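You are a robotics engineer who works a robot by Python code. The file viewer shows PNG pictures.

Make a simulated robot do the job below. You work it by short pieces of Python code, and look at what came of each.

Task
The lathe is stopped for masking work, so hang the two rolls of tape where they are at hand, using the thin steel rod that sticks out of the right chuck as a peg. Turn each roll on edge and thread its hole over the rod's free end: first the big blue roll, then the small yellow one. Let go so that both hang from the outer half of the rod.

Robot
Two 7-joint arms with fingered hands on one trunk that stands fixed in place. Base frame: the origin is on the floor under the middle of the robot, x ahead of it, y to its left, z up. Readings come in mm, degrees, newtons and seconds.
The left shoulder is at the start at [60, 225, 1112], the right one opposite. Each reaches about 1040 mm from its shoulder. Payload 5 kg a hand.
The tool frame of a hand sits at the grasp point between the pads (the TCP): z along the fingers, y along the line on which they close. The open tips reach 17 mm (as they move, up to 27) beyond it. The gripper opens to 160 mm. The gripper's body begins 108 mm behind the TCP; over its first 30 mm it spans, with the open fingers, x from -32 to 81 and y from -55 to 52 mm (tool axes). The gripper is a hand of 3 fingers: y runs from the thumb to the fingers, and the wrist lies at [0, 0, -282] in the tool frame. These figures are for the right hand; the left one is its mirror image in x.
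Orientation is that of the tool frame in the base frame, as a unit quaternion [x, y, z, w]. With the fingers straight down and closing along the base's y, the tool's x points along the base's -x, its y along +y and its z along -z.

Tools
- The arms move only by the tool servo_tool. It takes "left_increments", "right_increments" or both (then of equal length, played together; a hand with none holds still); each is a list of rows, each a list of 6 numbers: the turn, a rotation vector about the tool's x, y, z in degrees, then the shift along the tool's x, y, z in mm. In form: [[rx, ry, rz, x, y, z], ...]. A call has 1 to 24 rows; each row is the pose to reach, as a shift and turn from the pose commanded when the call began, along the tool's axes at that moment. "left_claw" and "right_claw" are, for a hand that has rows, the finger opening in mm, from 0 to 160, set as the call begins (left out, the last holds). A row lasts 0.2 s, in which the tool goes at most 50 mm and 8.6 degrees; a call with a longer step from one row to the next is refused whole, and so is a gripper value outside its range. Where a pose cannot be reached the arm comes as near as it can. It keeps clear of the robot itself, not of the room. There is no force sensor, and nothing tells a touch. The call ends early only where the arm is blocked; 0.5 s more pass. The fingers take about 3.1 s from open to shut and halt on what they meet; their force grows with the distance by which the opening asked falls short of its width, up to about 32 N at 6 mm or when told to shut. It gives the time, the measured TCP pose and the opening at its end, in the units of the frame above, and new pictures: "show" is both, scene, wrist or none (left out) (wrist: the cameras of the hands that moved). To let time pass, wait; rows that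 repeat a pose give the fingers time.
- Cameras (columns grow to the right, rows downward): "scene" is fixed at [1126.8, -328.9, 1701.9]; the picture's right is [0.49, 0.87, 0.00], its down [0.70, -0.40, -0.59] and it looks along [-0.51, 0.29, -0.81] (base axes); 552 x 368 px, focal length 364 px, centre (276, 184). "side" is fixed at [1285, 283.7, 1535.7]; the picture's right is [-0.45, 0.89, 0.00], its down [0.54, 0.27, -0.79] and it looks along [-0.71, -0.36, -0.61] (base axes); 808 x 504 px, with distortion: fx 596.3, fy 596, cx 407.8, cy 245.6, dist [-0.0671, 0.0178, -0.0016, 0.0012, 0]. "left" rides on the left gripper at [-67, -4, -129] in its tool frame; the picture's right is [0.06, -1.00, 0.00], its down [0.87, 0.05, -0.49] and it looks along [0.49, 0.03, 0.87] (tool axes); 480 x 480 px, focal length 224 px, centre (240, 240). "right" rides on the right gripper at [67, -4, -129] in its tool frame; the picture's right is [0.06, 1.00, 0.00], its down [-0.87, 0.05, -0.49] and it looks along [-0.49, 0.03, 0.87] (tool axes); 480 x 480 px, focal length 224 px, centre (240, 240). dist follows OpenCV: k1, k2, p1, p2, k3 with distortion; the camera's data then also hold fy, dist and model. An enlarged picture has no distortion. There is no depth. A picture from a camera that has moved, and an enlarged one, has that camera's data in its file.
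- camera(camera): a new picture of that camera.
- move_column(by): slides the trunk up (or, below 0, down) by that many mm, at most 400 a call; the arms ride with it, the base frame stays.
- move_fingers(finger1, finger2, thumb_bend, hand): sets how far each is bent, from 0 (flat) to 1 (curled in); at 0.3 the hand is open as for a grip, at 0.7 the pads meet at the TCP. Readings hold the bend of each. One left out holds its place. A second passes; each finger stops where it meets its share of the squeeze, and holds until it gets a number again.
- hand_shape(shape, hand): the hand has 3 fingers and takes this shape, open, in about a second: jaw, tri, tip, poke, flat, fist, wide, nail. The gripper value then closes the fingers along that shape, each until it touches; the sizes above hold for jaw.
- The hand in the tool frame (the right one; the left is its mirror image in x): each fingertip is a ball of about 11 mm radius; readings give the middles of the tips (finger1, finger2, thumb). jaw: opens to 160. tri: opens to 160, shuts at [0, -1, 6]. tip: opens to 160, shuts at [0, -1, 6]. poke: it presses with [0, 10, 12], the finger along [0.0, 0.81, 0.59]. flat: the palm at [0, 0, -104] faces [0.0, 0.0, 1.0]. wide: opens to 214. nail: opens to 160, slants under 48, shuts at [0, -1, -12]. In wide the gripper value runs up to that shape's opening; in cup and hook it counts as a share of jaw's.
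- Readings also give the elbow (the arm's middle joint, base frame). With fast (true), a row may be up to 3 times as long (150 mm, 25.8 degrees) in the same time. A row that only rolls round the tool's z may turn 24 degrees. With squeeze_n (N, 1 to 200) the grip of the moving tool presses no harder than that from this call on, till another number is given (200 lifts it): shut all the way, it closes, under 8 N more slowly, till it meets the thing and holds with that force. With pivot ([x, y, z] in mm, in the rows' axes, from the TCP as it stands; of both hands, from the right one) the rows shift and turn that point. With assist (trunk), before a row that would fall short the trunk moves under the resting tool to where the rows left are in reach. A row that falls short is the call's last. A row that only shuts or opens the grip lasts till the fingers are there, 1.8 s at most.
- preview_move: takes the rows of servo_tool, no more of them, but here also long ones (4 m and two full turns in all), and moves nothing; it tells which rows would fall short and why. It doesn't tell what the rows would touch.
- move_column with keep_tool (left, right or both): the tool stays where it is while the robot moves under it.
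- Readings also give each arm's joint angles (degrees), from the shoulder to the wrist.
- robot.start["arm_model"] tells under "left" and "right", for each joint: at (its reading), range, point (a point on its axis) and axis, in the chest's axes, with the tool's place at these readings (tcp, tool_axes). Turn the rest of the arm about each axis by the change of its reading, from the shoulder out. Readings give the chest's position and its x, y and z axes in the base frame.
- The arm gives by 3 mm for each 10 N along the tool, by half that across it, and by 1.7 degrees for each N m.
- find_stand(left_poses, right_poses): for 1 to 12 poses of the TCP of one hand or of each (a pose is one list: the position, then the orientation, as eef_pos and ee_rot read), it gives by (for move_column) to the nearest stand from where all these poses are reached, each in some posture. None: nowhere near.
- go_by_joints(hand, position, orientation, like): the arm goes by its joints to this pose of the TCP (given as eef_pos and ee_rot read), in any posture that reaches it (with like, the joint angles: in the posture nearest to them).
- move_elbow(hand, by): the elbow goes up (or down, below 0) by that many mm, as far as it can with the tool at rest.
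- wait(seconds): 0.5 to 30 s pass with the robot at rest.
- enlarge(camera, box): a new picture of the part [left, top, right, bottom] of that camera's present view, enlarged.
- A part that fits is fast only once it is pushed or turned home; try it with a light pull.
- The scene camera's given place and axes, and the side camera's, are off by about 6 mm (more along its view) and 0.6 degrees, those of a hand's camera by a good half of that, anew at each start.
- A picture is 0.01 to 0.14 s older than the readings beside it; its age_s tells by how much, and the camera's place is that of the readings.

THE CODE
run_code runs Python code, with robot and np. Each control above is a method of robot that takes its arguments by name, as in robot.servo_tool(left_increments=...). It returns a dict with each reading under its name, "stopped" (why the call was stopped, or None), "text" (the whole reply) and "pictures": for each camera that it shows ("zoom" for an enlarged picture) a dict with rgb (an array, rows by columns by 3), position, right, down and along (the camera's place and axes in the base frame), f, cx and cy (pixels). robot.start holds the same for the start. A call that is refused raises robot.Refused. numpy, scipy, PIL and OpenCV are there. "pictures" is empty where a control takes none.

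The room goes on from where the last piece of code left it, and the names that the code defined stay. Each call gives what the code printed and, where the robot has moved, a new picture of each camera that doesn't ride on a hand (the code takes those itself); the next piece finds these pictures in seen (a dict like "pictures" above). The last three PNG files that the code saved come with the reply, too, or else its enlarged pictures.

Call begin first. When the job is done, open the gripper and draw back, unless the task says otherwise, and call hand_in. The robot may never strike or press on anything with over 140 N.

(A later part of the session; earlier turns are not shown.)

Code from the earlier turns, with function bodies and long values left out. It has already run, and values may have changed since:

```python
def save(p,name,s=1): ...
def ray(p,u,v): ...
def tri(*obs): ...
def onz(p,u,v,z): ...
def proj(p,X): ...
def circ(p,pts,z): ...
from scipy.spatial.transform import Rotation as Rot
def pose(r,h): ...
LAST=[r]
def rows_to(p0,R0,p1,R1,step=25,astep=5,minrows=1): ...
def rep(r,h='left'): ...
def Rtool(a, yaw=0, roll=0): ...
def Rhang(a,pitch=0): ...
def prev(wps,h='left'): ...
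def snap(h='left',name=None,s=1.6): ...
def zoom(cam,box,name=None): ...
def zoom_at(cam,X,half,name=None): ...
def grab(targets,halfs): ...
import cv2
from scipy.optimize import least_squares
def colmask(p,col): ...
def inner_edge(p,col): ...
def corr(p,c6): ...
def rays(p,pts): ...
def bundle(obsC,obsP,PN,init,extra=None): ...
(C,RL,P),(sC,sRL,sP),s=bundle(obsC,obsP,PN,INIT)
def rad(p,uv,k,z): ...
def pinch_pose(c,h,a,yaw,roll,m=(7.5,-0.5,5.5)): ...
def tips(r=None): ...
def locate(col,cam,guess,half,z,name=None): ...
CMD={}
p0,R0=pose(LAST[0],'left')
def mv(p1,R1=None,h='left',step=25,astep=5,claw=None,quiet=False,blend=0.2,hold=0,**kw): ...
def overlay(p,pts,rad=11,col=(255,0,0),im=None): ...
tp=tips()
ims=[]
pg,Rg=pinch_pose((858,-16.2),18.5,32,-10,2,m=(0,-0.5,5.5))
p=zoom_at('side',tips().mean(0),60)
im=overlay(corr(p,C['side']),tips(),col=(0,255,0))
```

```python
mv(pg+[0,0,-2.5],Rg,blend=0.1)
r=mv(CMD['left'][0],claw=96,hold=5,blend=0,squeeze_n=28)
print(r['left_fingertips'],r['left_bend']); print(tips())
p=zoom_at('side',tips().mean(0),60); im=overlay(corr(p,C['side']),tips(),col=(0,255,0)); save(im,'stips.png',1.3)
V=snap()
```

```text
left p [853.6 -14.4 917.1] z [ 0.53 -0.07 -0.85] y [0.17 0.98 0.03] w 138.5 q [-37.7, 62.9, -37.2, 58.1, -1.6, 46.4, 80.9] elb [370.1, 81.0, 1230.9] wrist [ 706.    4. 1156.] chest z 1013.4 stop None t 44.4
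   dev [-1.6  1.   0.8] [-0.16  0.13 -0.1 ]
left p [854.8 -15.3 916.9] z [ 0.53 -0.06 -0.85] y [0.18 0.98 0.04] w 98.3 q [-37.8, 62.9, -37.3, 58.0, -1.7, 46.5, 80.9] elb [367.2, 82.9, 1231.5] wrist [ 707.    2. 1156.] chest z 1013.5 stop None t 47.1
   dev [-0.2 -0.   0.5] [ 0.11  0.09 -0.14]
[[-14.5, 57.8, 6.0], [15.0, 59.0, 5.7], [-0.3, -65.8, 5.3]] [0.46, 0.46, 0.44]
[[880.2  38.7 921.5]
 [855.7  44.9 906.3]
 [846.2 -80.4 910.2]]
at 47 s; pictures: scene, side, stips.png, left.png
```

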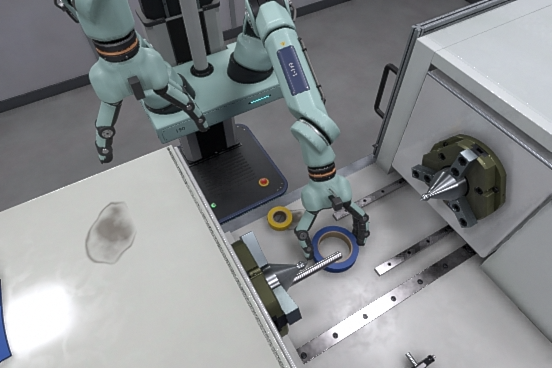

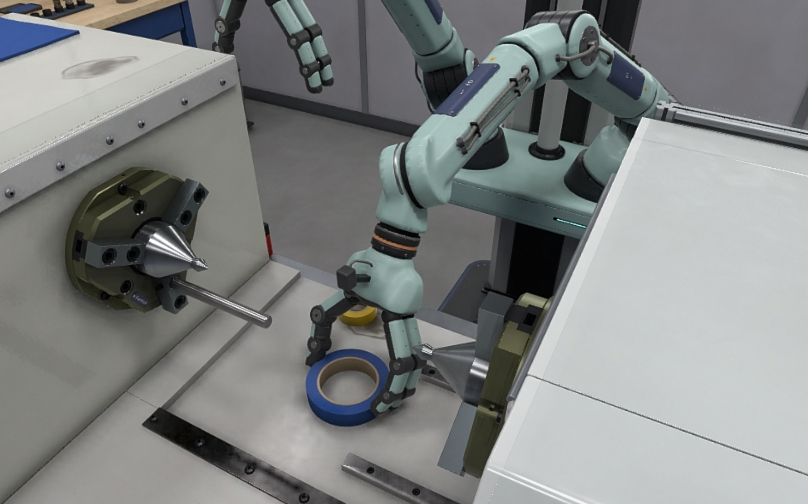

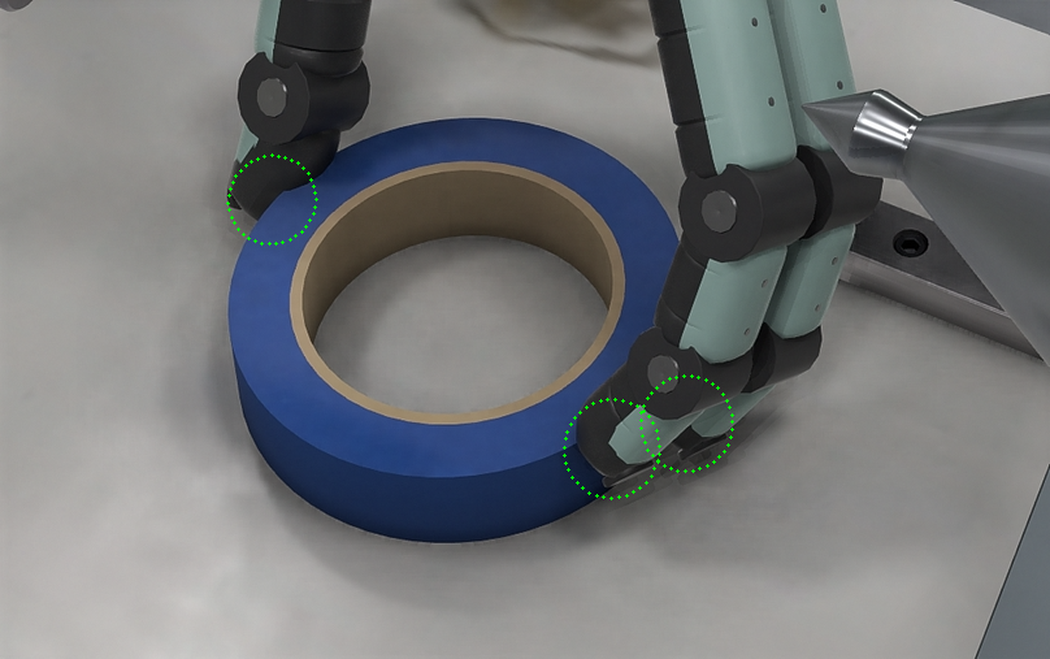

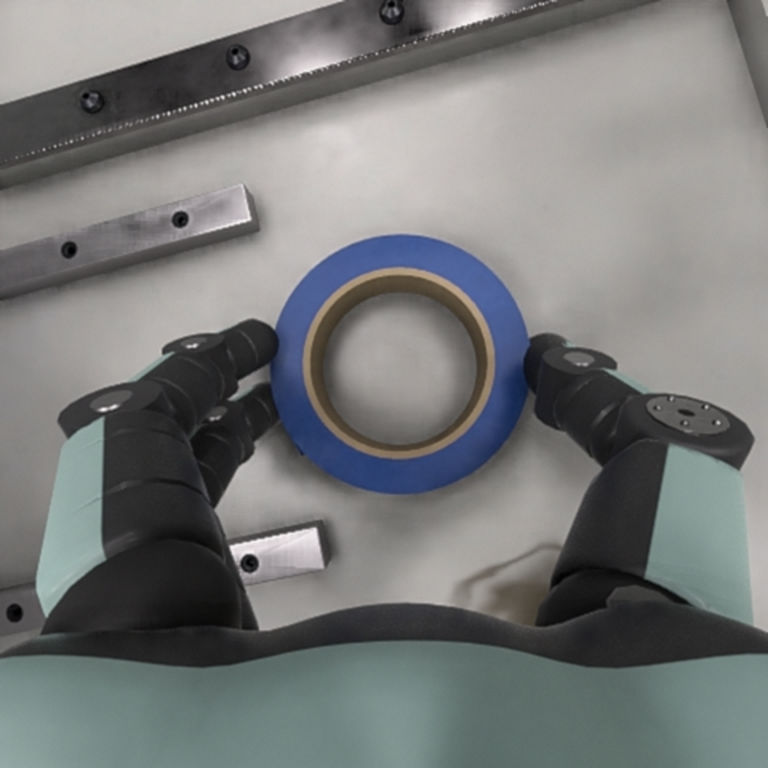

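```python
r=mv(CMD['left'][0],claw=88,hold=4,blend=0)
print(r['left_fingertips'],r['left_bend'])
r=mv(CMD['left'][0]+[0,0,15],step=5,blend=0.1)
print(r['left_fingertips'],r['left_bend'])
def fit_ring(p,col,cam='left',pts=None):
    # 3D pose of the core's outer circle on the visible face
    q=corr(p,C[cam]); pts=inner_edge(p,col) if pts is None else pts; o,d=rays(q,pts); Rr=RL[col][3]
    dm=d.mean(0); dm/=np.linalg.norm(dm); ang=np.arccos(d@dm).max(); c0=o+dm*Rr/np.tan(ang)
    e1=np.cross(dm,q['down']);e1/=np.linalg.norm(e1);e2=np.cross(dm,e1)
    def res(x):
        n=-dm+x[3]*e1+x[4]*e2; n/=np.linalg.norm(n)
        X=o+d*(((x[:3]-o)@n)/(d@n))[:,None]
        return np.linalg.norm(X-x[:3],axis=1)-Rr
    out=[]
    for a,b in [(.3,0),(-.3,0),(0,.3),(0,-.3)]:
        s=least_squares(res,np.r_[c0,a,b]); n=-dm+s.x[3]*e1+s.x[4]*e2; n/=np.linalg.norm(n)
        if not any(n@m[1]>0.9995 for m in out): out.append((s.x[:3],n,np.sqrt(np.mean(s.fun**2))))
    return out
p=zoom_at('left',CMD['left'][0],95,'lb')
for o in fit_ring(p,'blue'): print(o)
p=zoom_at('side',tips().mean(0),60,'stips')
```

```text
left p [854.8 -15.1 916.9] z [ 0.53 -0.06 -0.85] y [0.18 0.98 0.04] w 96.4 q [-37.8, 62.9, -37.3, 58.1, -1.7, 46.4, 81.0] elb [367.2, 82.9, 1231.5] wrist [ 707.    3. 1156.] chest z 1013.5 stop None t 48.3
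   dev [-0.2  0.2  0.5] [ 0.11  0.09 -0.14]
[[-15.9, 56.3, 5.8], [15.3, 58.3, 5.4], [0.1, -65.2, 4.8]] [0.47, 0.46, 0.45]
left p [853.5 -15.  931.4] z [ 0.53 -0.07 -0.85] y [0.17 0.98 0.03] w 96.3 q [-37.9, 62.3, -37.5, 56.8, -2.3, 48.6, 80.4] elb [366.3, 83.7, 1235.6] wrist [ 705.    4. 1171.] chest z 1013.5 stop None t 49.3
   dev [-1.5  0.3  0. ] [-0.18  0.11  0.02]
[[-15.9, 56.3, 5.8], [15.3, 58.3, 5.4], [0.1, -65.2, 4.8]] [0.47, 0.46, 0.45]
(array([857.52, -20.65, 934.4 ]), array([ 0.03, -0.  ,  1.  ]), np.float64(0.06787336171236026))
(array([854.65, -20.92, 934.09]), array([-0.24, -0.03,  0.97]), np.float64(0.06647822007148299))
at 49 s; pictures: scene, side, lb.png, stips.png
```

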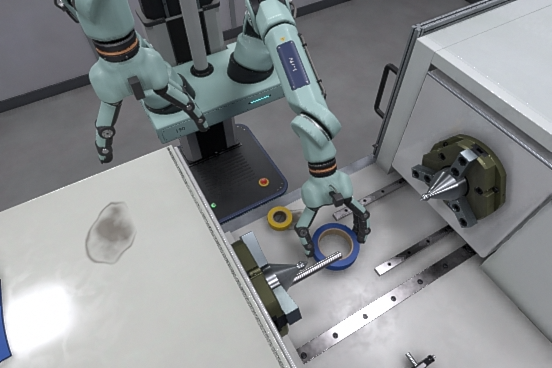

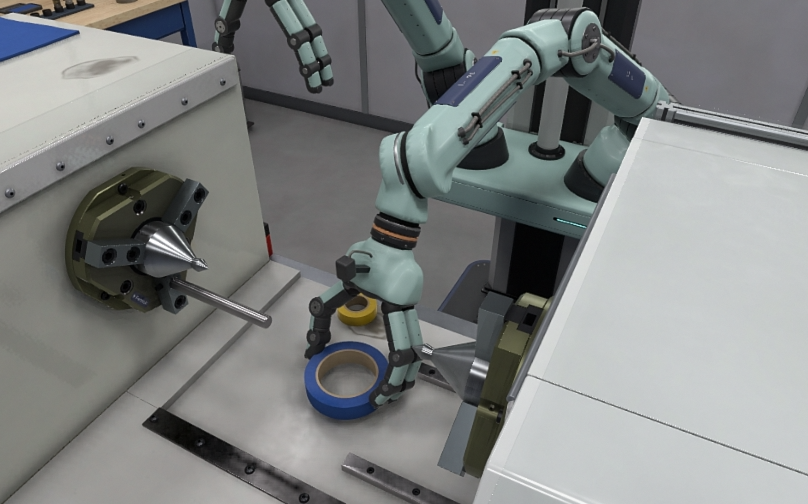

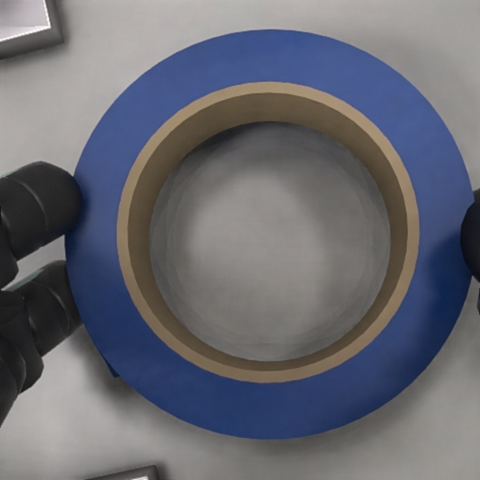

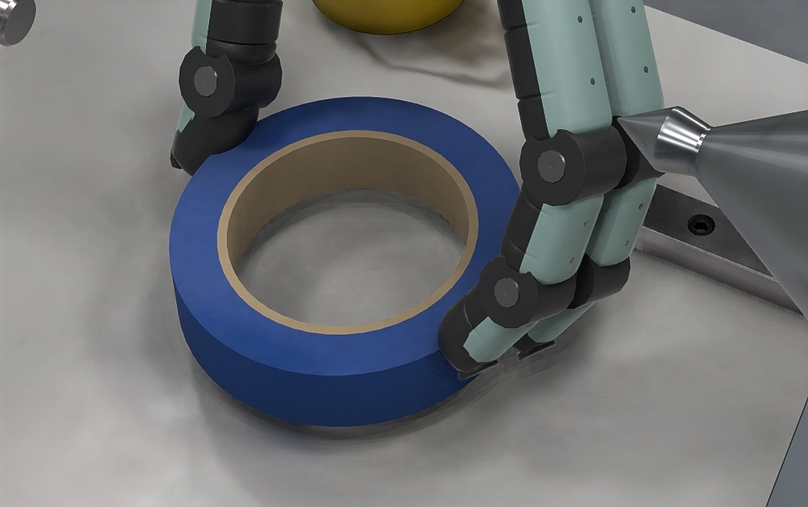

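```python
pm,Rm=pose(LAST[0],'left'); c,n,_=fit_ring(zoom_at('left',CMD['left'][0],95),'blue')[0]
if n[2]<0.99: print('check',n)
IN={'c':Rm.inv().apply(c-pm),'n':Rm.inv().apply(n)}; print(IN)
print(prev([((810,-50,1010),Rg),((810,-70,1035),Rot.from_euler('x',-45,degrees=True)*Rtool(40)),((820,-70,1040),Rhang(46)),((920,-40,1050),Rhang(46)),((920,-120,1040),Rhang(38))]))
mv((835,-30,975),step=15,quiet=True)
mv((810,-50,1010),Rtool(36,-5),step=15)
mv((810,-70,1035),Rot.from_euler('x',-45,degrees=True)*Rtool(40),astep=4)
mv((820,-70,1040),Rhang(46),astep=4)
V=snap()
```

```text
{'c': array([-5.75, -4.93, -0.04]), 'n': array([-0.54,  0.02, -0.84])}
every row is in reach
left fingertips at the last pose, as now bent (base frame): [[937.0, -115.0, 982.0], [913.0, -134.0, 981.0], [924.0, -124.0, 1104.0]]
   dev [ 0.5  0.9 -1.4] [-0.16  0.1   0.02]
left p [ 810.6  -47.9 1010.3] z [ 0.58 -0.05 -0.81] y [0.08 1.   0.  ] w 96.3 q [-49.7, 56.3, -44.2, 64.8, -3.6, 47.7, 91.0] elb [304.7, 62.5, 1286.1] wrist [ 646.  -35. 1239.] chest z 1013.5 stop None t 51.9
   dev [0.6 2.1 0.3] [0.08 0.07 0.32]
left p [ 809.9  -69.5 1034.4] z [ 0.64 -0.54 -0.54] y [ 0.    0.71 -0.71] w 91.1 q [-20.4, 39.9, -2.4, 84.8, 33.2, 13.5, 81.8] elb [331.1, 227.6, 1316.2] wrist [ 629.   84. 1187.] chest z 1013.5 stop None t 54.9
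   dev [-0.1  0.5 -0.6] [ 0.02 -0.09 -0.2 ]
left p [ 819.3  -70.5 1039.9] z [ 0.72 -0.69  0.  ] y [ 0.  0. -1.] w 91.2 q [32.5, 80.2, 78.3, 95.5, 20.7, -21.5, 78.4] elb [414.2, 419.1, 1006.7] wrist [ 616.  125. 1040.] chest z 1013.5 stop None t 57.9
   dev [-0.7 -0.5 -0.1] [ 0.17 -0.19  0.21]
at 58 s; pictures: scene, side, left.png
```

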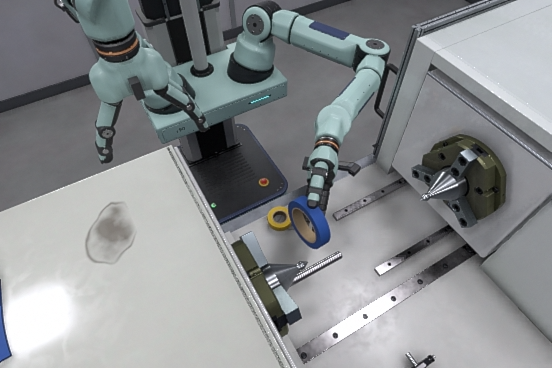

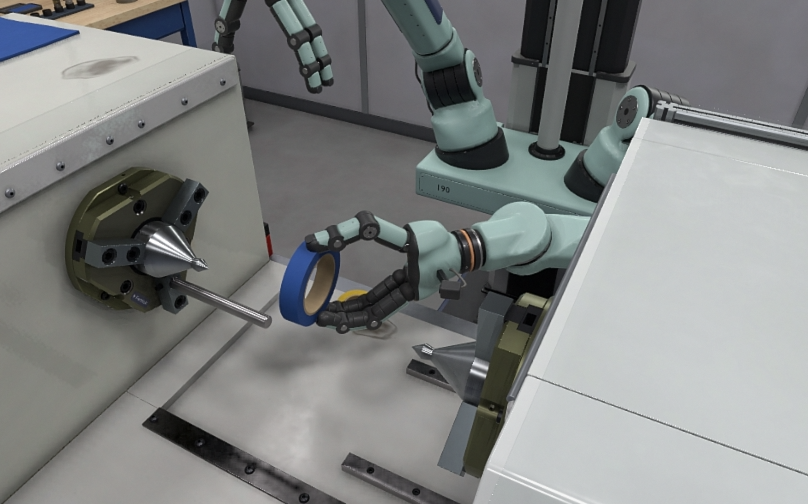

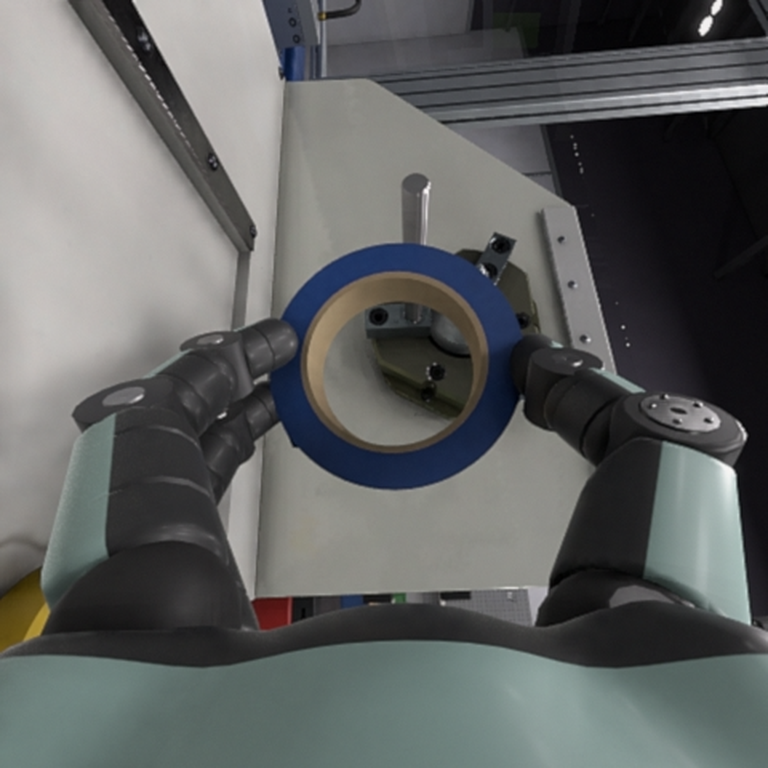

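```python
def inhand(col,half=95,name='lb'):
    pm,Rm=pose(LAST[0],'left'); p=zoom_at('left',pm+Rm.apply([-5,0,3]),half,name); out=[]
    for c,n,e in fit_ring(p,col):
        print('  tool c',Rm.inv().apply(c-pm),'n',Rm.inv().apply(n),'| base c',c,'n',n,'rms',round(e,3)); out.append((c,n,e))
    return out
inhand('blue'); print(LAST[0]['left_fingertips'],LAST[0]['left_bend'])
p=zoom_at('side',tips().mean(0),65,'stips')
p=zoom_at('right',tips().mean(0),65,'rtips')
```

```text
tool c [-5.98 -3.39  5.39] n [-0.66  0.06 -0.75] | base c [ 827.32  -69.92 1043.32] n [-0.08  0.99 -0.06] rms 0.08
  tool c [-0.98 -4.89  3.02] n [-0.17 -0.08 -0.98] | base c [ 822.14  -71.89 1044.8 ] n [-0.59  0.8   0.08] rms 0.077
[[-15.7, 49.5, 5.8], [15.7, 59.3, 6.6], [-0.2, -61.6, 4.6]] [0.5, 0.46, 0.46]
at 58 s; pictures: lb.png, stips.png, rtips.png
```

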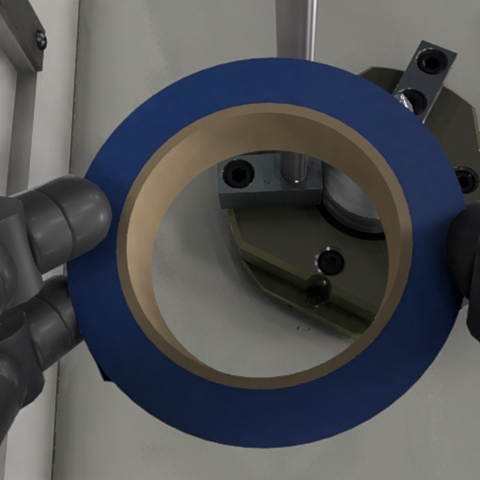

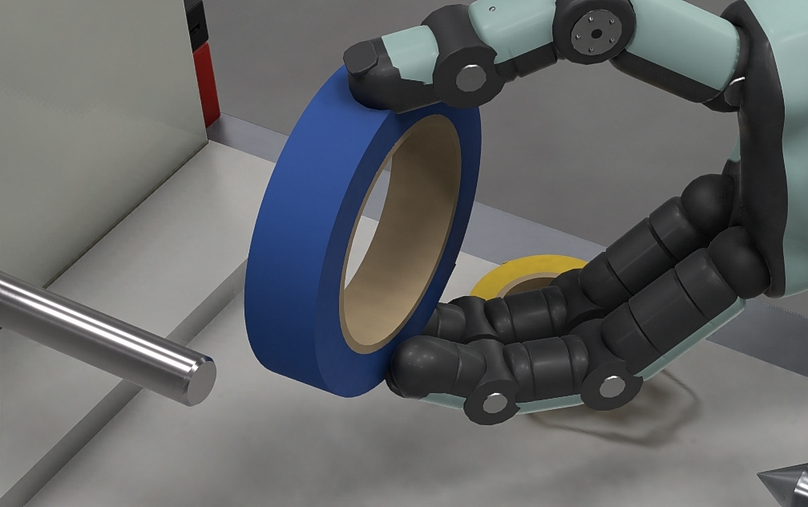

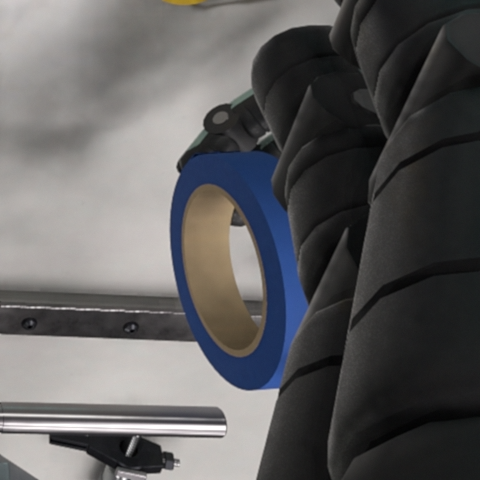

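```python
r=robot.move_elbow(hand='left',by=260); LAST[0]=r; rep(r)
o=inhand('blue'); print(r['left_fingertips'])
```

```text
left p [ 819.4  -70.6 1039.5] z [ 0.72 -0.69 -0.  ] y [ 0.  0. -1.] w 91.2 q [15.6, 54.1, 39.2, 95.5, -32.7, -33.9, 171.5] elb [397.6, 362.6, 1187.7] wrist [ 616.  125. 1040.] chest z 1013.1 stop None t 60.7
  tool c [-5.41 -2.87  3.96] n [-0.66  0.07 -0.75] | base c [ 826.    -69.44 1042.38] n [-0.08  0.99 -0.07] rms 0.079
  tool c [-0.44 -4.52  1.57] n [-0.17 -0.09 -0.98] | base c [ 820.83  -71.38 1044.02] n [-0.59  0.8   0.09] rms 0.072
[[-15.7, 49.5, 5.8], [15.7, 59.3, 6.6], [-0.2, -61.6, 4.6]]
at 61 s; pictures: scene, side, lb.png
```

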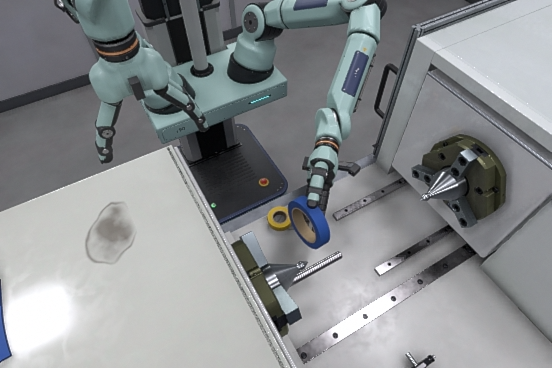

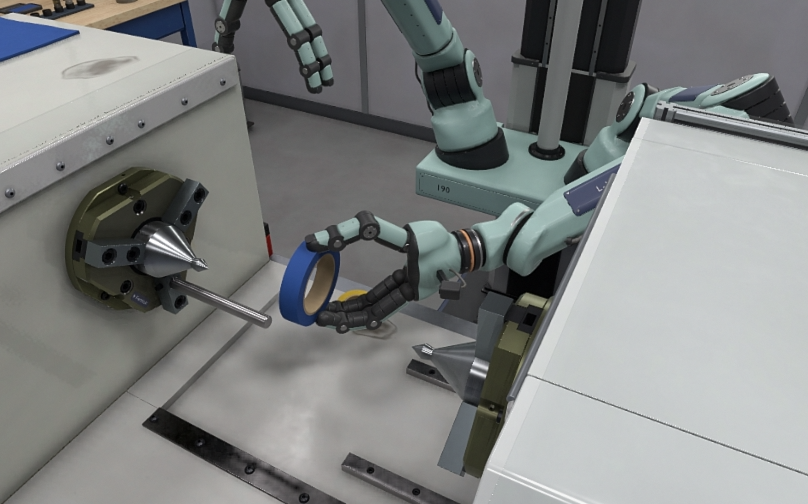

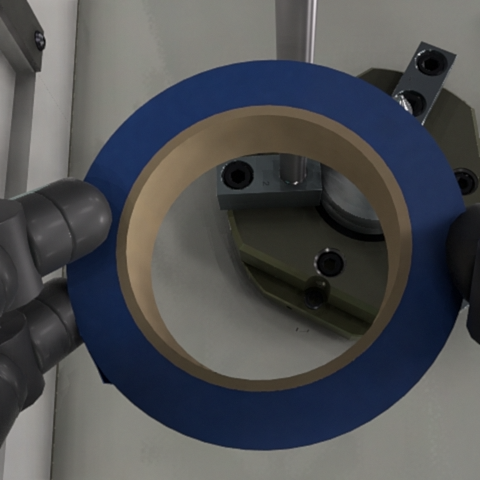

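```python
AM=robot.start['arm_model']['left']
def fk(q,chestz):
    Rc=np.eye(3); t=np.zeros(3); pts=[]
    for i in range(7):
        pt=np.array(AM['point'][i]); ax=np.array(AM['axis'][i]); ax=ax/np.linalg.norm(ax)
        pts.append(Rc@pt+t)
        Ri=Rot.from_rotvec(ax*(q[i]-AM['at'][i]),degrees=True).as_matrix()
        t=t+Rc@(pt-Ri@pt); Rc=Rc@Ri
    off=np.array([0,0,chestz])
    return Rc@np.array(AM['tcp'])+t+off, Rc@np.array(AM['tool_axes']).T, np.array(pts)+off
r=LAST[0]; p_,M_,pts=fk(r['left_joint angles'],r['chest position'][2]); print(p_,M_[:,2],pts[3],pts[4],pts[5])
LO,HI=np.array(AM['range']).T
def ik(p,R,q0,chestz,fix=None):
    def res(q):
        pp,M,pts=fk(q,chestz)
        out=np.r_[pp-p,3*Rot.from_matrix(R.as_matrix().T@M).as_rotvec(degrees=True),0.002*(q-q0)]
        if fix is not None: out=np.r_[out,fix(q,pts)]
        return out
    s=least_squares(res,np.clip(q0,LO+.1,HI-.1),bounds=(LO,HI)); return s.x,np.abs(s.fun[:6]).max()
OBS={'handle':np.array([(618,262,z) for z in range(1040,1170,10)]+[(x,262,z) for x in range(620,680,10) for z in (1040,1164)],float),
     'door':np.array([(x,247,z) for x in (668,690,720,760) for z in range(900,1280,10)],float),
     'jaw':np.array([(923+115*np.cos(t),y,1110+115*np.sin(t)) for t in np.linspace(0,6.28,30) for y in (180,210)]+[(923,112,1110)],float)}
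def clear(q,chestz):
    pp,M,pts=fk(q,chestz); seg=np.vstack([np.linspace(pts[3],pts[4],6),np.linspace(pts[4],pts[5],14),np.linspace(pts[5],pp-110*M[:,2],8)])
    return {k:int(np.linalg.norm(seg[:,None]-v[None],axis=2).min()) for k,v in OBS.items()}
print('now',clear(r['left_joint angles'],1013))
qn=np.array(r['left_joint angles'])
for name,p,R in [('now',(820,-70,1040),Rhang(46)),('pre46',(917,-38,1050),Rhang(46)),('pre52',(917,-38,1050),Rhang(52)),('pre58',(917,-38,1050),Rhang(58)),('end',(917,-112,1035),Rhang(44))]:
    for br,q0 in [('neg',qn),('pos',np.array([-10,50,0,60,100,45,20.]))]:
        for ey in (150,230,300,360):
            q,e=ik(np.array(p,float),R,q0,1013,lambda q,pts:[0.1*(pts[3][1]-ey)])
            pts=fk(q,1013)[2]
            if e<0.5: print(name,br,q.round(),'elb',pts[3].round(),clear(q,1013))
```

```text
[ 819.63  -70.74 1040.24] [ 0.72 -0.69  0.  ] [ 396.91  361.66 1188.02] [ 489.33  294.74 1152.09] [ 616.67  124.61 1039.97]
now {'handle': 83, 'door': 114, 'jaw': 179}
now neg [ 16.  54.  39.  95. -33. -34. 172.] elb [ 397.  362. 1188.] {'handle': 82, 'door': 113, 'jaw': 178}
now pos [-32.  52. -32.  95. 120.  70.  10.] elb [ 355.  150. 1278.] {'handle': 136, 'door': 131, 'jaw': 178}
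now pos [-16.  47.  -8.  95. 120.  58.   1.] elb [ 369.  230. 1272.] {'handle': 123, 'door': 131, 'jaw': 178}
now pos [  0.  48.  16.  95. 122.  46.  -9.] elb [ 383.  300. 1243.] {'handle': 102, 'door': 124, 'jaw': 178}
now pos [ 15.  54.  38.  95. 129.  34. -24.] elb [ 396.  360. 1190.] {'handle': 83, 'door': 113, 'jaw': 178}
pre46 neg [ 24.  76.  70.  71. -37.   0. 132.] elb [ 433.  375. 1046.] {'handle': 10, 'door': 32, 'jaw': 88}
pre46 pos [-26.  61. -37.  71. 114.  65.  30.] elb [ 400.  150. 1216.] {'handle': 109, 'door': 89, 'jaw': 88}
pre46 pos [-12.  56.  -9.  71. 107.  51.  22.] elb [ 409.  230. 1216.] {'handle': 75, 'door': 74, 'jaw': 88}
pre46 pos [  4.  57.  20.  71. 101.  35.  16.] elb [ 418.  300. 1184.] {'handle': 42, 'door': 54, 'jaw': 88}
pre46 pos [19. 67. 52. 71. 94. 14. 10.] elb [ 428.  360. 1109.] {'handle': 15, 'door': 36, 'jaw': 88}
pre52 neg [ 19.  66.  53.  76. -33. -17. 152.] elb [ 427.  360. 1113.] {'handle': 32, 'door': 58, 'jaw': 111}
pre52 pos [-27.  59. -33.  76. 123.  59.  23.] elb [ 390.  150. 1232.] {'handle': 124, 'door': 110, 'jaw': 111}
pre52 pos [-12.  54.  -6.  76. 120.  46.  11.] elb [ 402.  230. 1227.] {'handle': 92, 'door': 95, 'jaw': 111}
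pre52 pos [  4.  56.  22.  76. 121.  33.  -3.] elb [ 414.  300. 1192.] {'handle': 59, 'door': 75, 'jaw': 111}
pre52 pos [ 19.  66.  53.  76. 139.  17. -36.] elb [ 427.  360. 1113.] {'handle': 32, 'door': 58, 'jaw': 111}
pre58 neg [  5.  56.  27.  80. -21. -34. 172.] elb [ 414.  302. 1191.] {'handle': 74, 'door': 95, 'jaw': 132}
pre58 neg [ 19.  68.  57.  80.  -5. -25. 126.] elb [ 429.  360. 1103.] {'handle': 48, 'door': 77, 'jaw': 132}
pre58 pos [-28.  57. -29.  80. 135.  53.  14.] elb [ 383.  150. 1244.] {'handle': 142, 'door': 133, 'jaw': 132}
pre58 pos [-12.  53.  -2.  80. 136.  43.  -3.] elb [ 398.  230. 1234.] {'handle': 109, 'door': 117, 'jaw': 132}
pre58 pos [  4.  56.  25.  80. 141.  34. -24.] elb [ 413.  300. 1193.] {'handle': 75, 'door': 96, 'jaw': 132}
pre58 pos [ 19.  68.  57.  80. 163.  25. -67.] elb [ 429.  360. 1103.] {'handle': 48, 'door': 77, 'jaw': 132}
end neg [ 16.  78.  64.  66. -71.  -4. 172.] elb [ 450.  320. 1052.] {'handle': 44, 'door': 69, 'jaw': 134}
end neg [18. 81. 71. 66. 45. -1. 48.] elb [ 451.  322. 1028.] {'handle': 43, 'door': 68, 'jaw': 134}
end pos [-23.  63. -23.  66. 115.  55.  27.] elb [ 411.  150. 1198.] {'handle': 149, 'door': 143, 'jaw': 134}
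end pos [ -7.  62.   8.  66. 107.  39.  18.] elb [ 428.  230. 1179.] {'handle': 100, 'door': 111, 'jaw': 134}
end pos [ 10.  69.  44.  66. 100.  18.   7.] elb [ 444.  300. 1111.] {'handle': 55, 'door': 78, 'jaw': 134}
end pos [ 17.  80.  69.  66. 164.   1. -71.] elb [ 451.  322. 1034.] {'handle': 42, 'door': 68, 'jaw': 134}
at 61 s; pictures: none, as the robot has not moved
```

```python
r=robot.move_elbow(hand='left',by=-150); LAST[0]=r; rep(r)
q=np.array(r['left_joint angles']); cz=r['chest position'][2]; print(clear(q,cz))
for d6 in (0,10,20):
    q2=q.copy(); q2[5]=d6; pp,M,pts=fk(q2,cz); print(d6,pp.round(),M[:,2].round(2),M[:,1].round(2))
print(r['left_fingertips'])
```

```text
left p [ 819.5  -70.6 1039.4] z [ 0.72 -0.69 -0.  ] y [-0.  0. -1.] w 91.2 q [30.8, 74.2, 71.7, 95.5, 5.4, -20.4, 99.8] elb [414.7, 418.0, 1045.5] wrist [ 616.  125. 1040.] chest z 1012.1 stop None t 63.3
{'handle': 67, 'door': 104, 'jaw': 180}
0 [ 751. -123. 1032.] [ 0.48 -0.88 -0.03] [-0.17 -0.06 -0.98]
10 [ 712. -141. 1035.] [ 0.34 -0.94 -0.02] [-0.26 -0.07 -0.96]
20 [ 672. -152. 1041.] [ 0.2  -0.98  0.  ] [-0.35 -0.07 -0.94]
[[-15.7, 49.5, 5.8], [15.7, 59.3, 6.6], [-0.2, -61.6, 4.6]]
at 63 s; pictures: scene, side
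```

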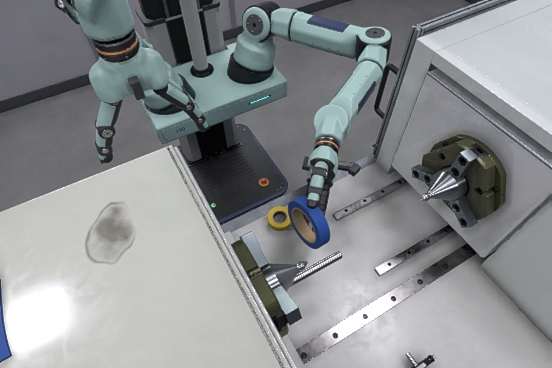

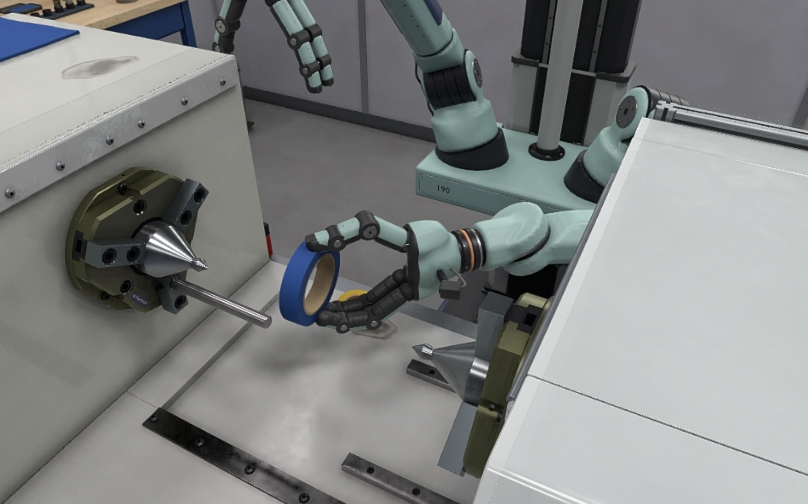

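```python
p_now,M_now,_=fk(q,cz); dP=CMD['left'][0]-p_now; dR=Rot.from_matrix(M_now).inv()*CMD['left'][1]
def qpose(q2):
    pp,M,_=fk(q2,cz); return pp+dP,Rot.from_matrix(M)*dR
def path(poses,h='left',**kw):
    p0,R0=CMD[h]
    rows=[[float(x) for x in np.r_[(R0.inv()*R).as_rotvec(degrees=True),R0.inv().apply(np.array(p)-p0)]] for p,R in poses]
    r=robot.servo_tool(**{h+'_increments':rows},**kw); LAST[0]=r
    CMD[h]=[np.array(poses[-1][0],float),poses[-1][1]] if not r['stopped'] else list(pose(r,h))
    rep(r,h); return r
ps=[]
for d6 in np.linspace(q[5],14,13)[1:]:
    q2=q.copy(); q2[5]=d6; ps.append(qpose(q2))
r=path(ps)
if r['left_joint angles'][5]>5:
    r=robot.move_elbow(hand='left',by=230); LAST[0]=r; rep(r)
print(clear(r['left_joint angles'],r['chest position'][2]),r['left_fingertips'])
```

```text
left p [ 696.3 -145.1 1036.9] z [ 0.29 -0.96 -0.01] y [-0.3  -0.08 -0.95] w 91.2 q [30.8, 73.9, 71.5, 95.8, 7.1, 13.8, 98.6] elb [412.4, 417.5, 1046.1] wrist [ 615.  125. 1040.] chest z 1012.1 stop None t 66.3
left p [ 695.6 -145.2 1035.6] z [ 0.29 -0.96 -0.01] y [-0.3  -0.08 -0.95] w 91.2 q [-17.3, 47.1, -9.7, 95.8, 83.1, 73.9, 32.2] elb [368.8, 225.4, 1276.6] wrist [ 615.  125. 1039.] chest z 1012.6 stop None t 70.4
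{'handle': 126, 'door': 133, 'jaw': 209} [[-15.7, 49.5, 5.8], [15.7, 59.3, 6.6], [-0.2, -61.6, 4.6]]
at 70 s; pictures: scene, side
```

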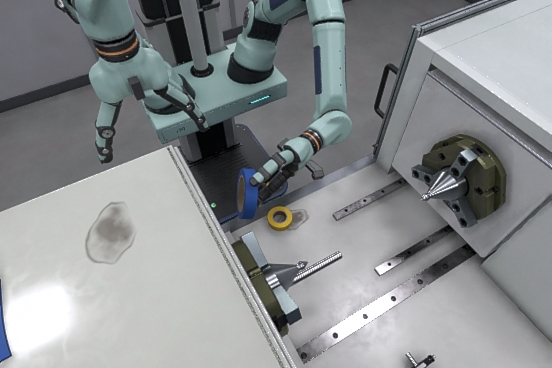

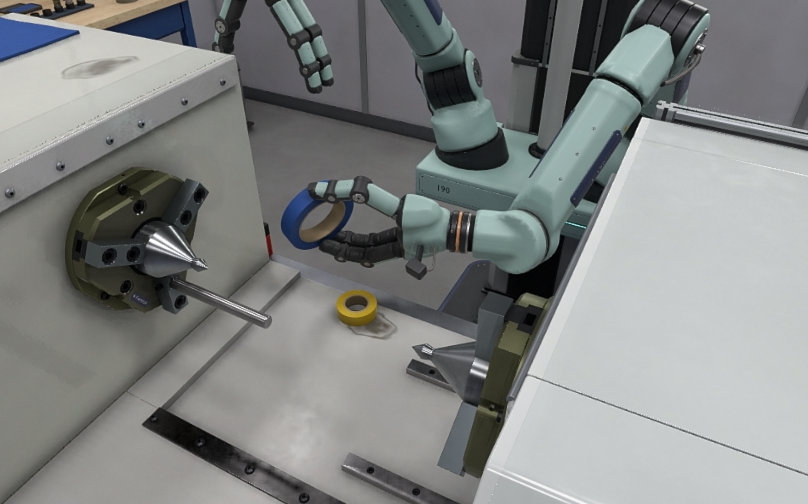

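```python
def chk():
    r=LAST[0]; print('   clear',clear(r['left_joint angles'],r['chest position'][2]),r['left_fingertips'])
mv((765,-120,1042),Rhang(35),astep=3,step=15); chk()
mv((830,-65,1048),Rhang(51),astep=3,step=15); chk()
o=inhand('blue')
```

```text
left p [ 764.8 -119.8 1041.7] z [ 0.57 -0.82 -0.  ] y [-0.  0. -1.] w 91.2 q [-21.7, 46.7, -13.3, 98.0, 108.5, 64.9, 7.0] elb [360.3, 202.9, 1280.1] wrist [ 603.  111. 1042.] chest z 1011.9 stop None t 72.8
   dev [-0.2  0.2 -0.3] [ 0.    0.26 -0.03]
   clear {'handle': 145, 'door': 152, 'jaw': 216} [[-15.7, 49.5, 5.8], [15.7, 59.3, 6.6], [-0.2, -61.6, 4.6]]
left p [ 828.7  -65.8 1047.4] z [ 0.78 -0.63 -0.  ] y [-0. -0. -1.] w 91.1 q [-23.9, 47.1, -16.8, 96.4, 128.6, 58.5, 1.0] elb [359.0, 197.8, 1282.6] wrist [ 610.  112. 1048.] chest z 1011.9 stop None t 74.4
   dev [-1.3 -0.8 -0.6] [-0.03  0.25 -0.01]
   clear {'handle': 143, 'door': 147, 'jaw': 183} [[-15.7, 49.5, 5.8], [15.7, 59.3, 6.6], [-0.2, -61.6, 4.6]]
  tool c [-5.82 -3.7   5.5 ] n [-0.66  0.06 -0.75] | base c [ 836.65  -64.74 1051.06] n [-0.17  0.98 -0.06] rms 0.074
  tool c [-0.8  -5.24  3.15] n [-0.17 -0.09 -0.98] | base c [ 831.67  -67.16 1052.63] n [-0.65  0.75  0.09] rms 0.067
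at 74 s; pictures: scene, side, lb.png
```

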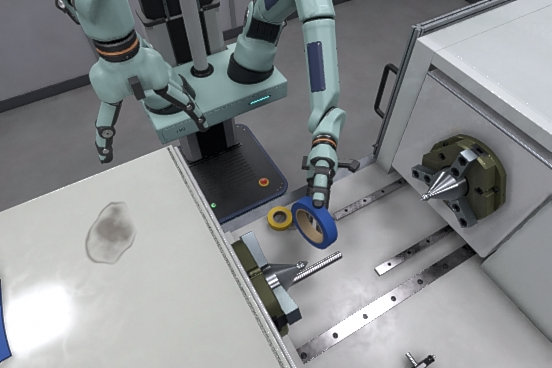

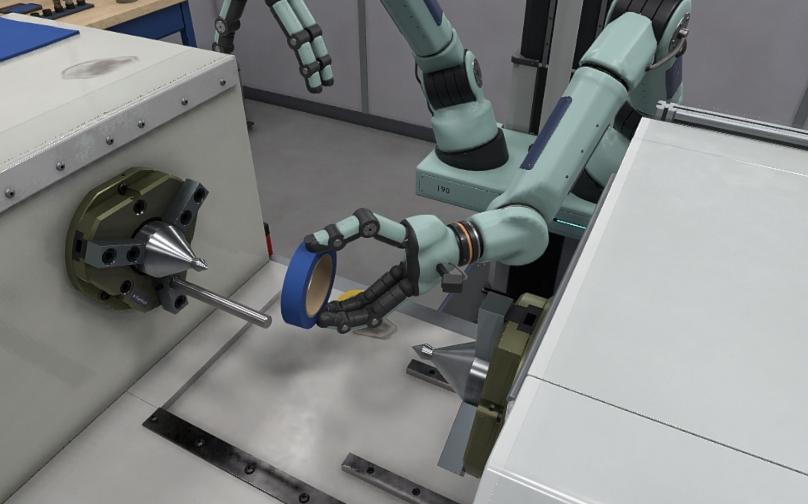

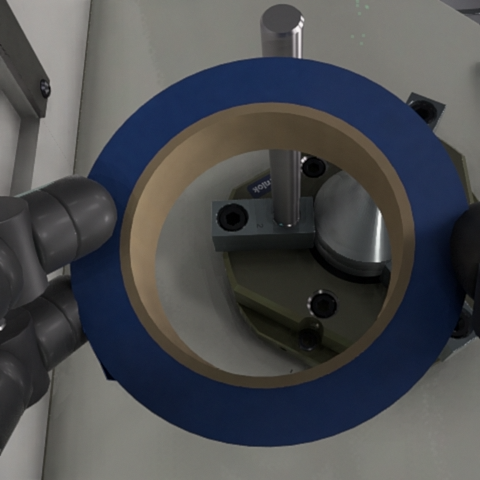

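```python
ROD=P['rod'].copy()
cm_t=np.array([-5.8,-3.5,5.4])-12.5*np.array([-0.66,0.06,-0.75])
def place(mid,R,cm,**kw): return mv(np.array(mid,float)-R.apply(cm),R,**kw)
place((860,-50,1052),Rhang(51),cm_t,step=12); chk()
place((923,-50,1052),Rhang(51),cm_t,step=12); chk()
o=inhand('blue')
p=zoom_at('side',(923,-70,1055),75,'s1')
p=zoom_at('scene',(923,-70,1055),55,'s2')
```

```text
left p [ 849.   -39.9 1048.5] z [ 0.78 -0.63  0.  ] y [ 0.  0. -1.] w 91.1 q [-20.8, 47.8, -16.8, 92.9, 124.2, 58.1, 4.5] elb [366.0, 208.7, 1276.7] wrist [ 630.  137. 1048.] chest z 1012.0 stop None t 75.5
   dev [-1.1 -1.1  0.7] [ 0.07 -0.15  0.1 ]
   clear {'handle': 115, 'door': 116, 'jaw': 151} [[-15.7, 49.5, 5.8], [15.7, 59.3, 6.6], [-0.2, -61.6, 4.6]]
left p [ 913.6  -38.1 1047. ] z [ 0.78 -0.63  0.  ] y [ 0.  0. -1.] w 91.1 q [-17.5, 55.0, -15.7, 76.7, 119.6, 51.4, 15.6] elb [394.5, 205.3, 1234.0] wrist [ 694.  139. 1047.] chest z 1012.0 stop None t 77.3
   dev [ 0.5  0.7 -0.7] [ 0.07 -0.15  0.1 ]
   clear {'handle': 102, 'door': 100, 'jaw': 111} [[-15.7, 49.5, 5.8], [15.7, 59.3, 6.6], [-0.2, -61.6, 4.6]]
  tool c [-4.5  -3.85  6.08] n [-0.66  0.07 -0.75] | base c [ 921.15  -38.42 1050.87] n [-0.17  0.98 -0.06] rms 0.07
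  tool c [ 0.46 -5.46  3.72] n [-0.17 -0.09 -0.98] | base c [ 916.19  -40.8  1052.47] n [-0.65  0.75  0.09] rms 0.071
at 77 s; pictures: scene, side, lb.png, s1.png, s2.png
```

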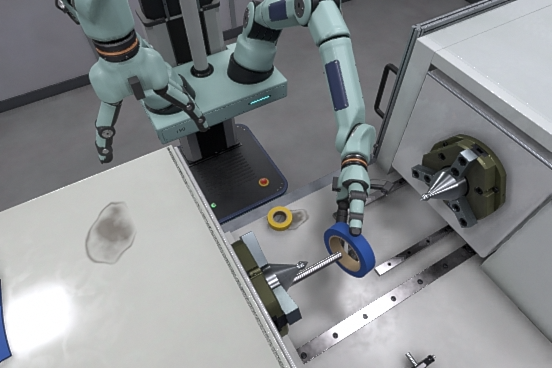

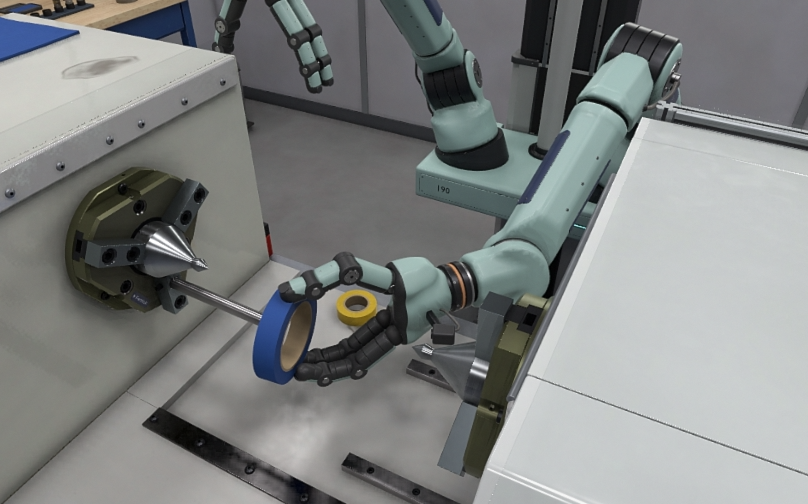

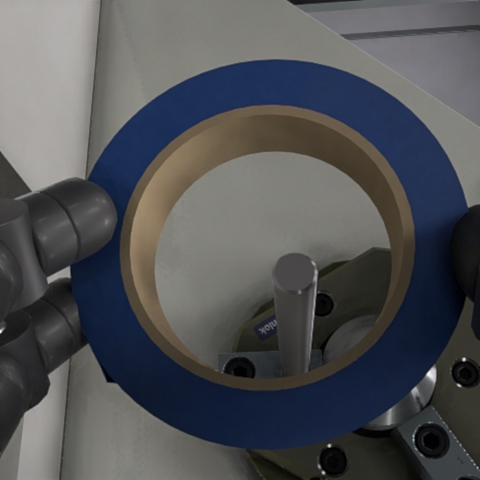

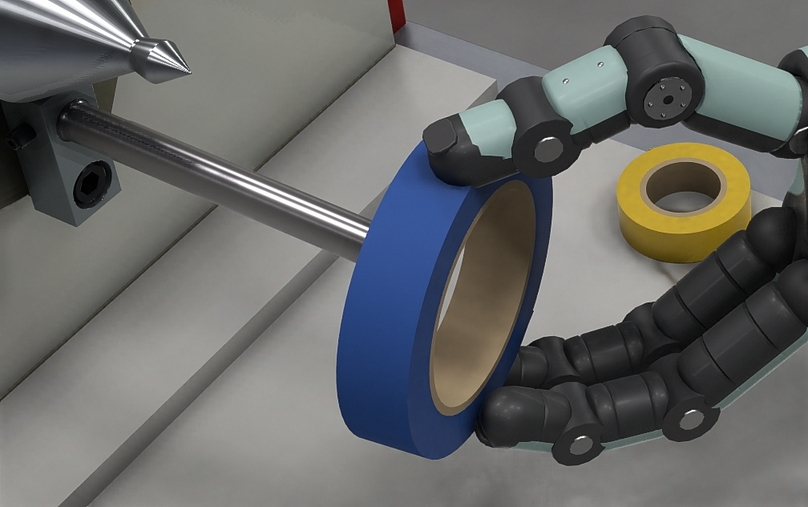

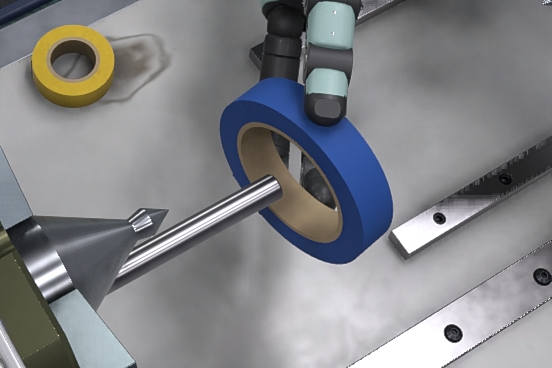

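```python
pl=zoom_at('left',ROD,40); ql=corr(pl,C['left']); im=overlay(ql,[ROD],rad=7.8,col=(0,255,0)); save(im,'rodchk.png')
Rsq=Rot.from_euler('x',3.4,degrees=True)*Rhang(42.5)
print(Rsq.apply([-0.66,0.065,-0.75]))
place((923,-92,1048),Rot.from_euler('x',1.7,degrees=True)*Rhang(47),cm_t,step=8); chk()
place((923,-125,1038),Rsq,cm_t,step=8); chk()
o=inhand('blue')
p=zoom_at('side',(923,-120,1050),75,'s1')
p=zoom_at('scene',(923,-110,1055),45,'s2')
```

```text
[-0.02  1.   -0.01]
left p [ 914.6  -78.5 1043.1] z [ 0.73 -0.68 -0.02] y [-0.    0.03 -1.  ] w 91.1 q [-19.1, 58.0, -15.9, 71.5, 115.0, 49.4, 21.1] elb [403.4, 185.9, 1217.8] wrist [ 708.  113. 1049.] chest z 1012.7 stop None t 78.8
   dev [ 0.7  1.5 -1. ] [-0.02  0.2   0.19]
   clear {'handle': 123, 'door': 121, 'jaw': 124} [[-15.7, 49.5, 5.8], [15.7, 59.3, 6.6], [-0.2, -61.6, 4.6]]
left p [ 914.9 -113.1 1034.9] z [ 0.68 -0.73 -0.04] y [ 0.    0.06 -1.  ] w 91.1 q [-19.1, 61.4, -15.1, 65.6, 107.8, 49.0, 26.7] elb [410.4, 173.7, 1202.1] wrist [ 724.   94. 1046.] chest z 1012.7 stop None t 80.4
   dev [ 0.1 -0.9  0.4] [-0.14 -0.13  0.14]
   clear {'handle': 134, 'door': 132, 'jaw': 127} [[-15.7, 49.5, 5.8], [15.7, 59.3, 6.6], [-0.2, -61.6, 4.6]]
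  tool c [-6.89 -1.81  3.56] n [-0.68  0.13 -0.72] | base c [ 922.38 -111.16 1036.83] n [ 0.01  1.   -0.07] rms 0.781
  tool c [-1.3  -4.53  1.19] n [-0.14 -0.14 -0.98] | base c [ 916.65 -113.35 1039.43] n [-0.56  0.81  0.19] rms 0.696
at 80 s; pictures: scene, side, lb.png, s1.png, s2.png
```

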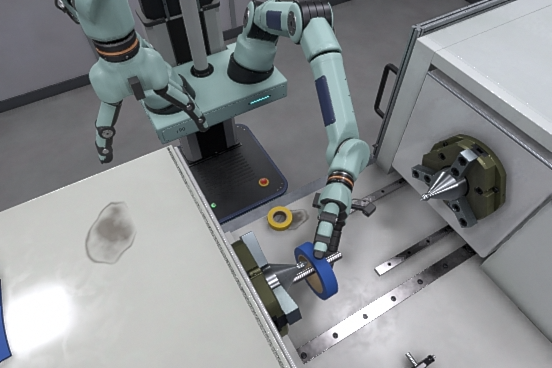

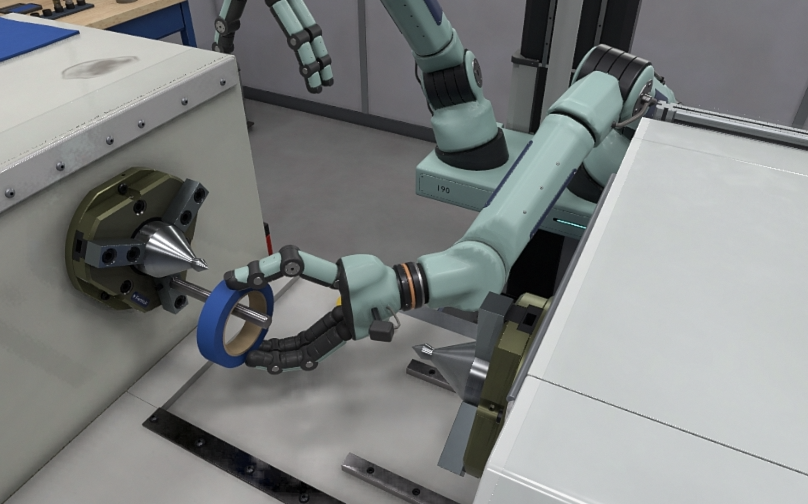

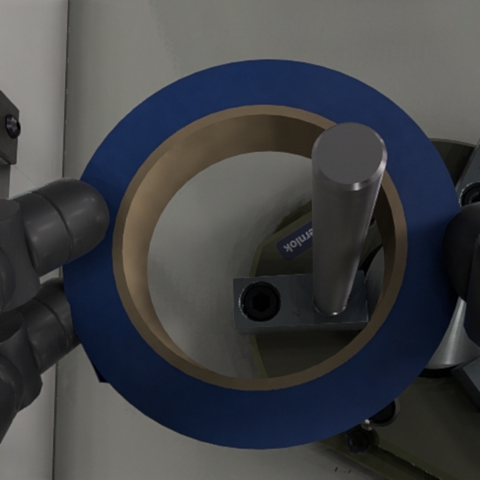

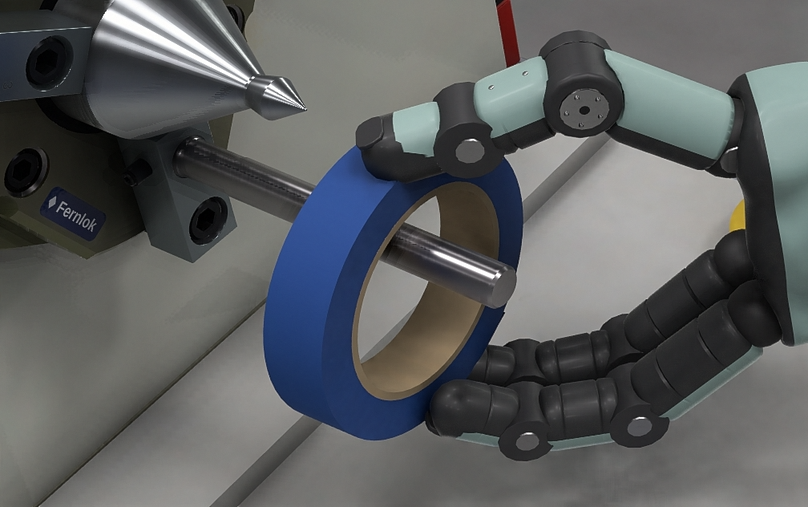

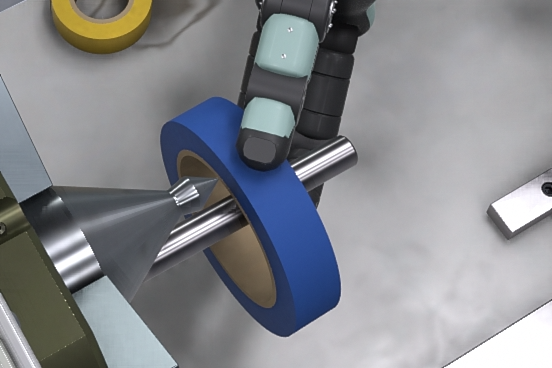

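```python
pl=zoom_at('left',CMD['left'][0]+CMD['left'][1].apply([-5,0,3]),95); ql=corr(pl,C['left'])
print('rod end now projected',proj(ql,ROD),'seen (351,153)'); o_,d_=ray(ql,351,153); print(o_+d_*(ROD[1]-o_[1])/d_[1])
o_,d_=ray(ql,333,300); print('base',o_+d_*(-218-o_[1])/d_[1])
place((923,-125,1031.5),Rsq,cm_t,step=3); chk()
p=zoom_at('left',(923,-112,1060),50,'lb')
p=zoom_at('side',(923,-112,1055),35,'s1')
```

```text
rod end now projected [350.16 169.68] seen (351,153)
[ 926.8   -73.63 1060.16]
base [ 925.91 -218.   1061.7 ]
left p [ 913.9 -112.8 1029.5] z [ 0.68 -0.73 -0.04] y [ 0.    0.06 -1.  ] w 91.1 q [-18.8, 61.8, -15.0, 65.7, 108.0, 49.4, 26.0] elb [414.8, 176.9, 1196.7] wrist [ 723.   94. 1041.] chest z 1012.7 stop None t 81.2
   dev [-0.9 -0.6  1.5] [-0.14 -0.13  0.14]
   clear {'handle': 133, 'door': 131, 'jaw': 128} [[-15.7, 49.5, 5.8], [15.7, 59.3, 6.6], [-0.2, -61.6, 4.6]]
at 81 s; pictures: scene, side, lb.png, s1.png
```

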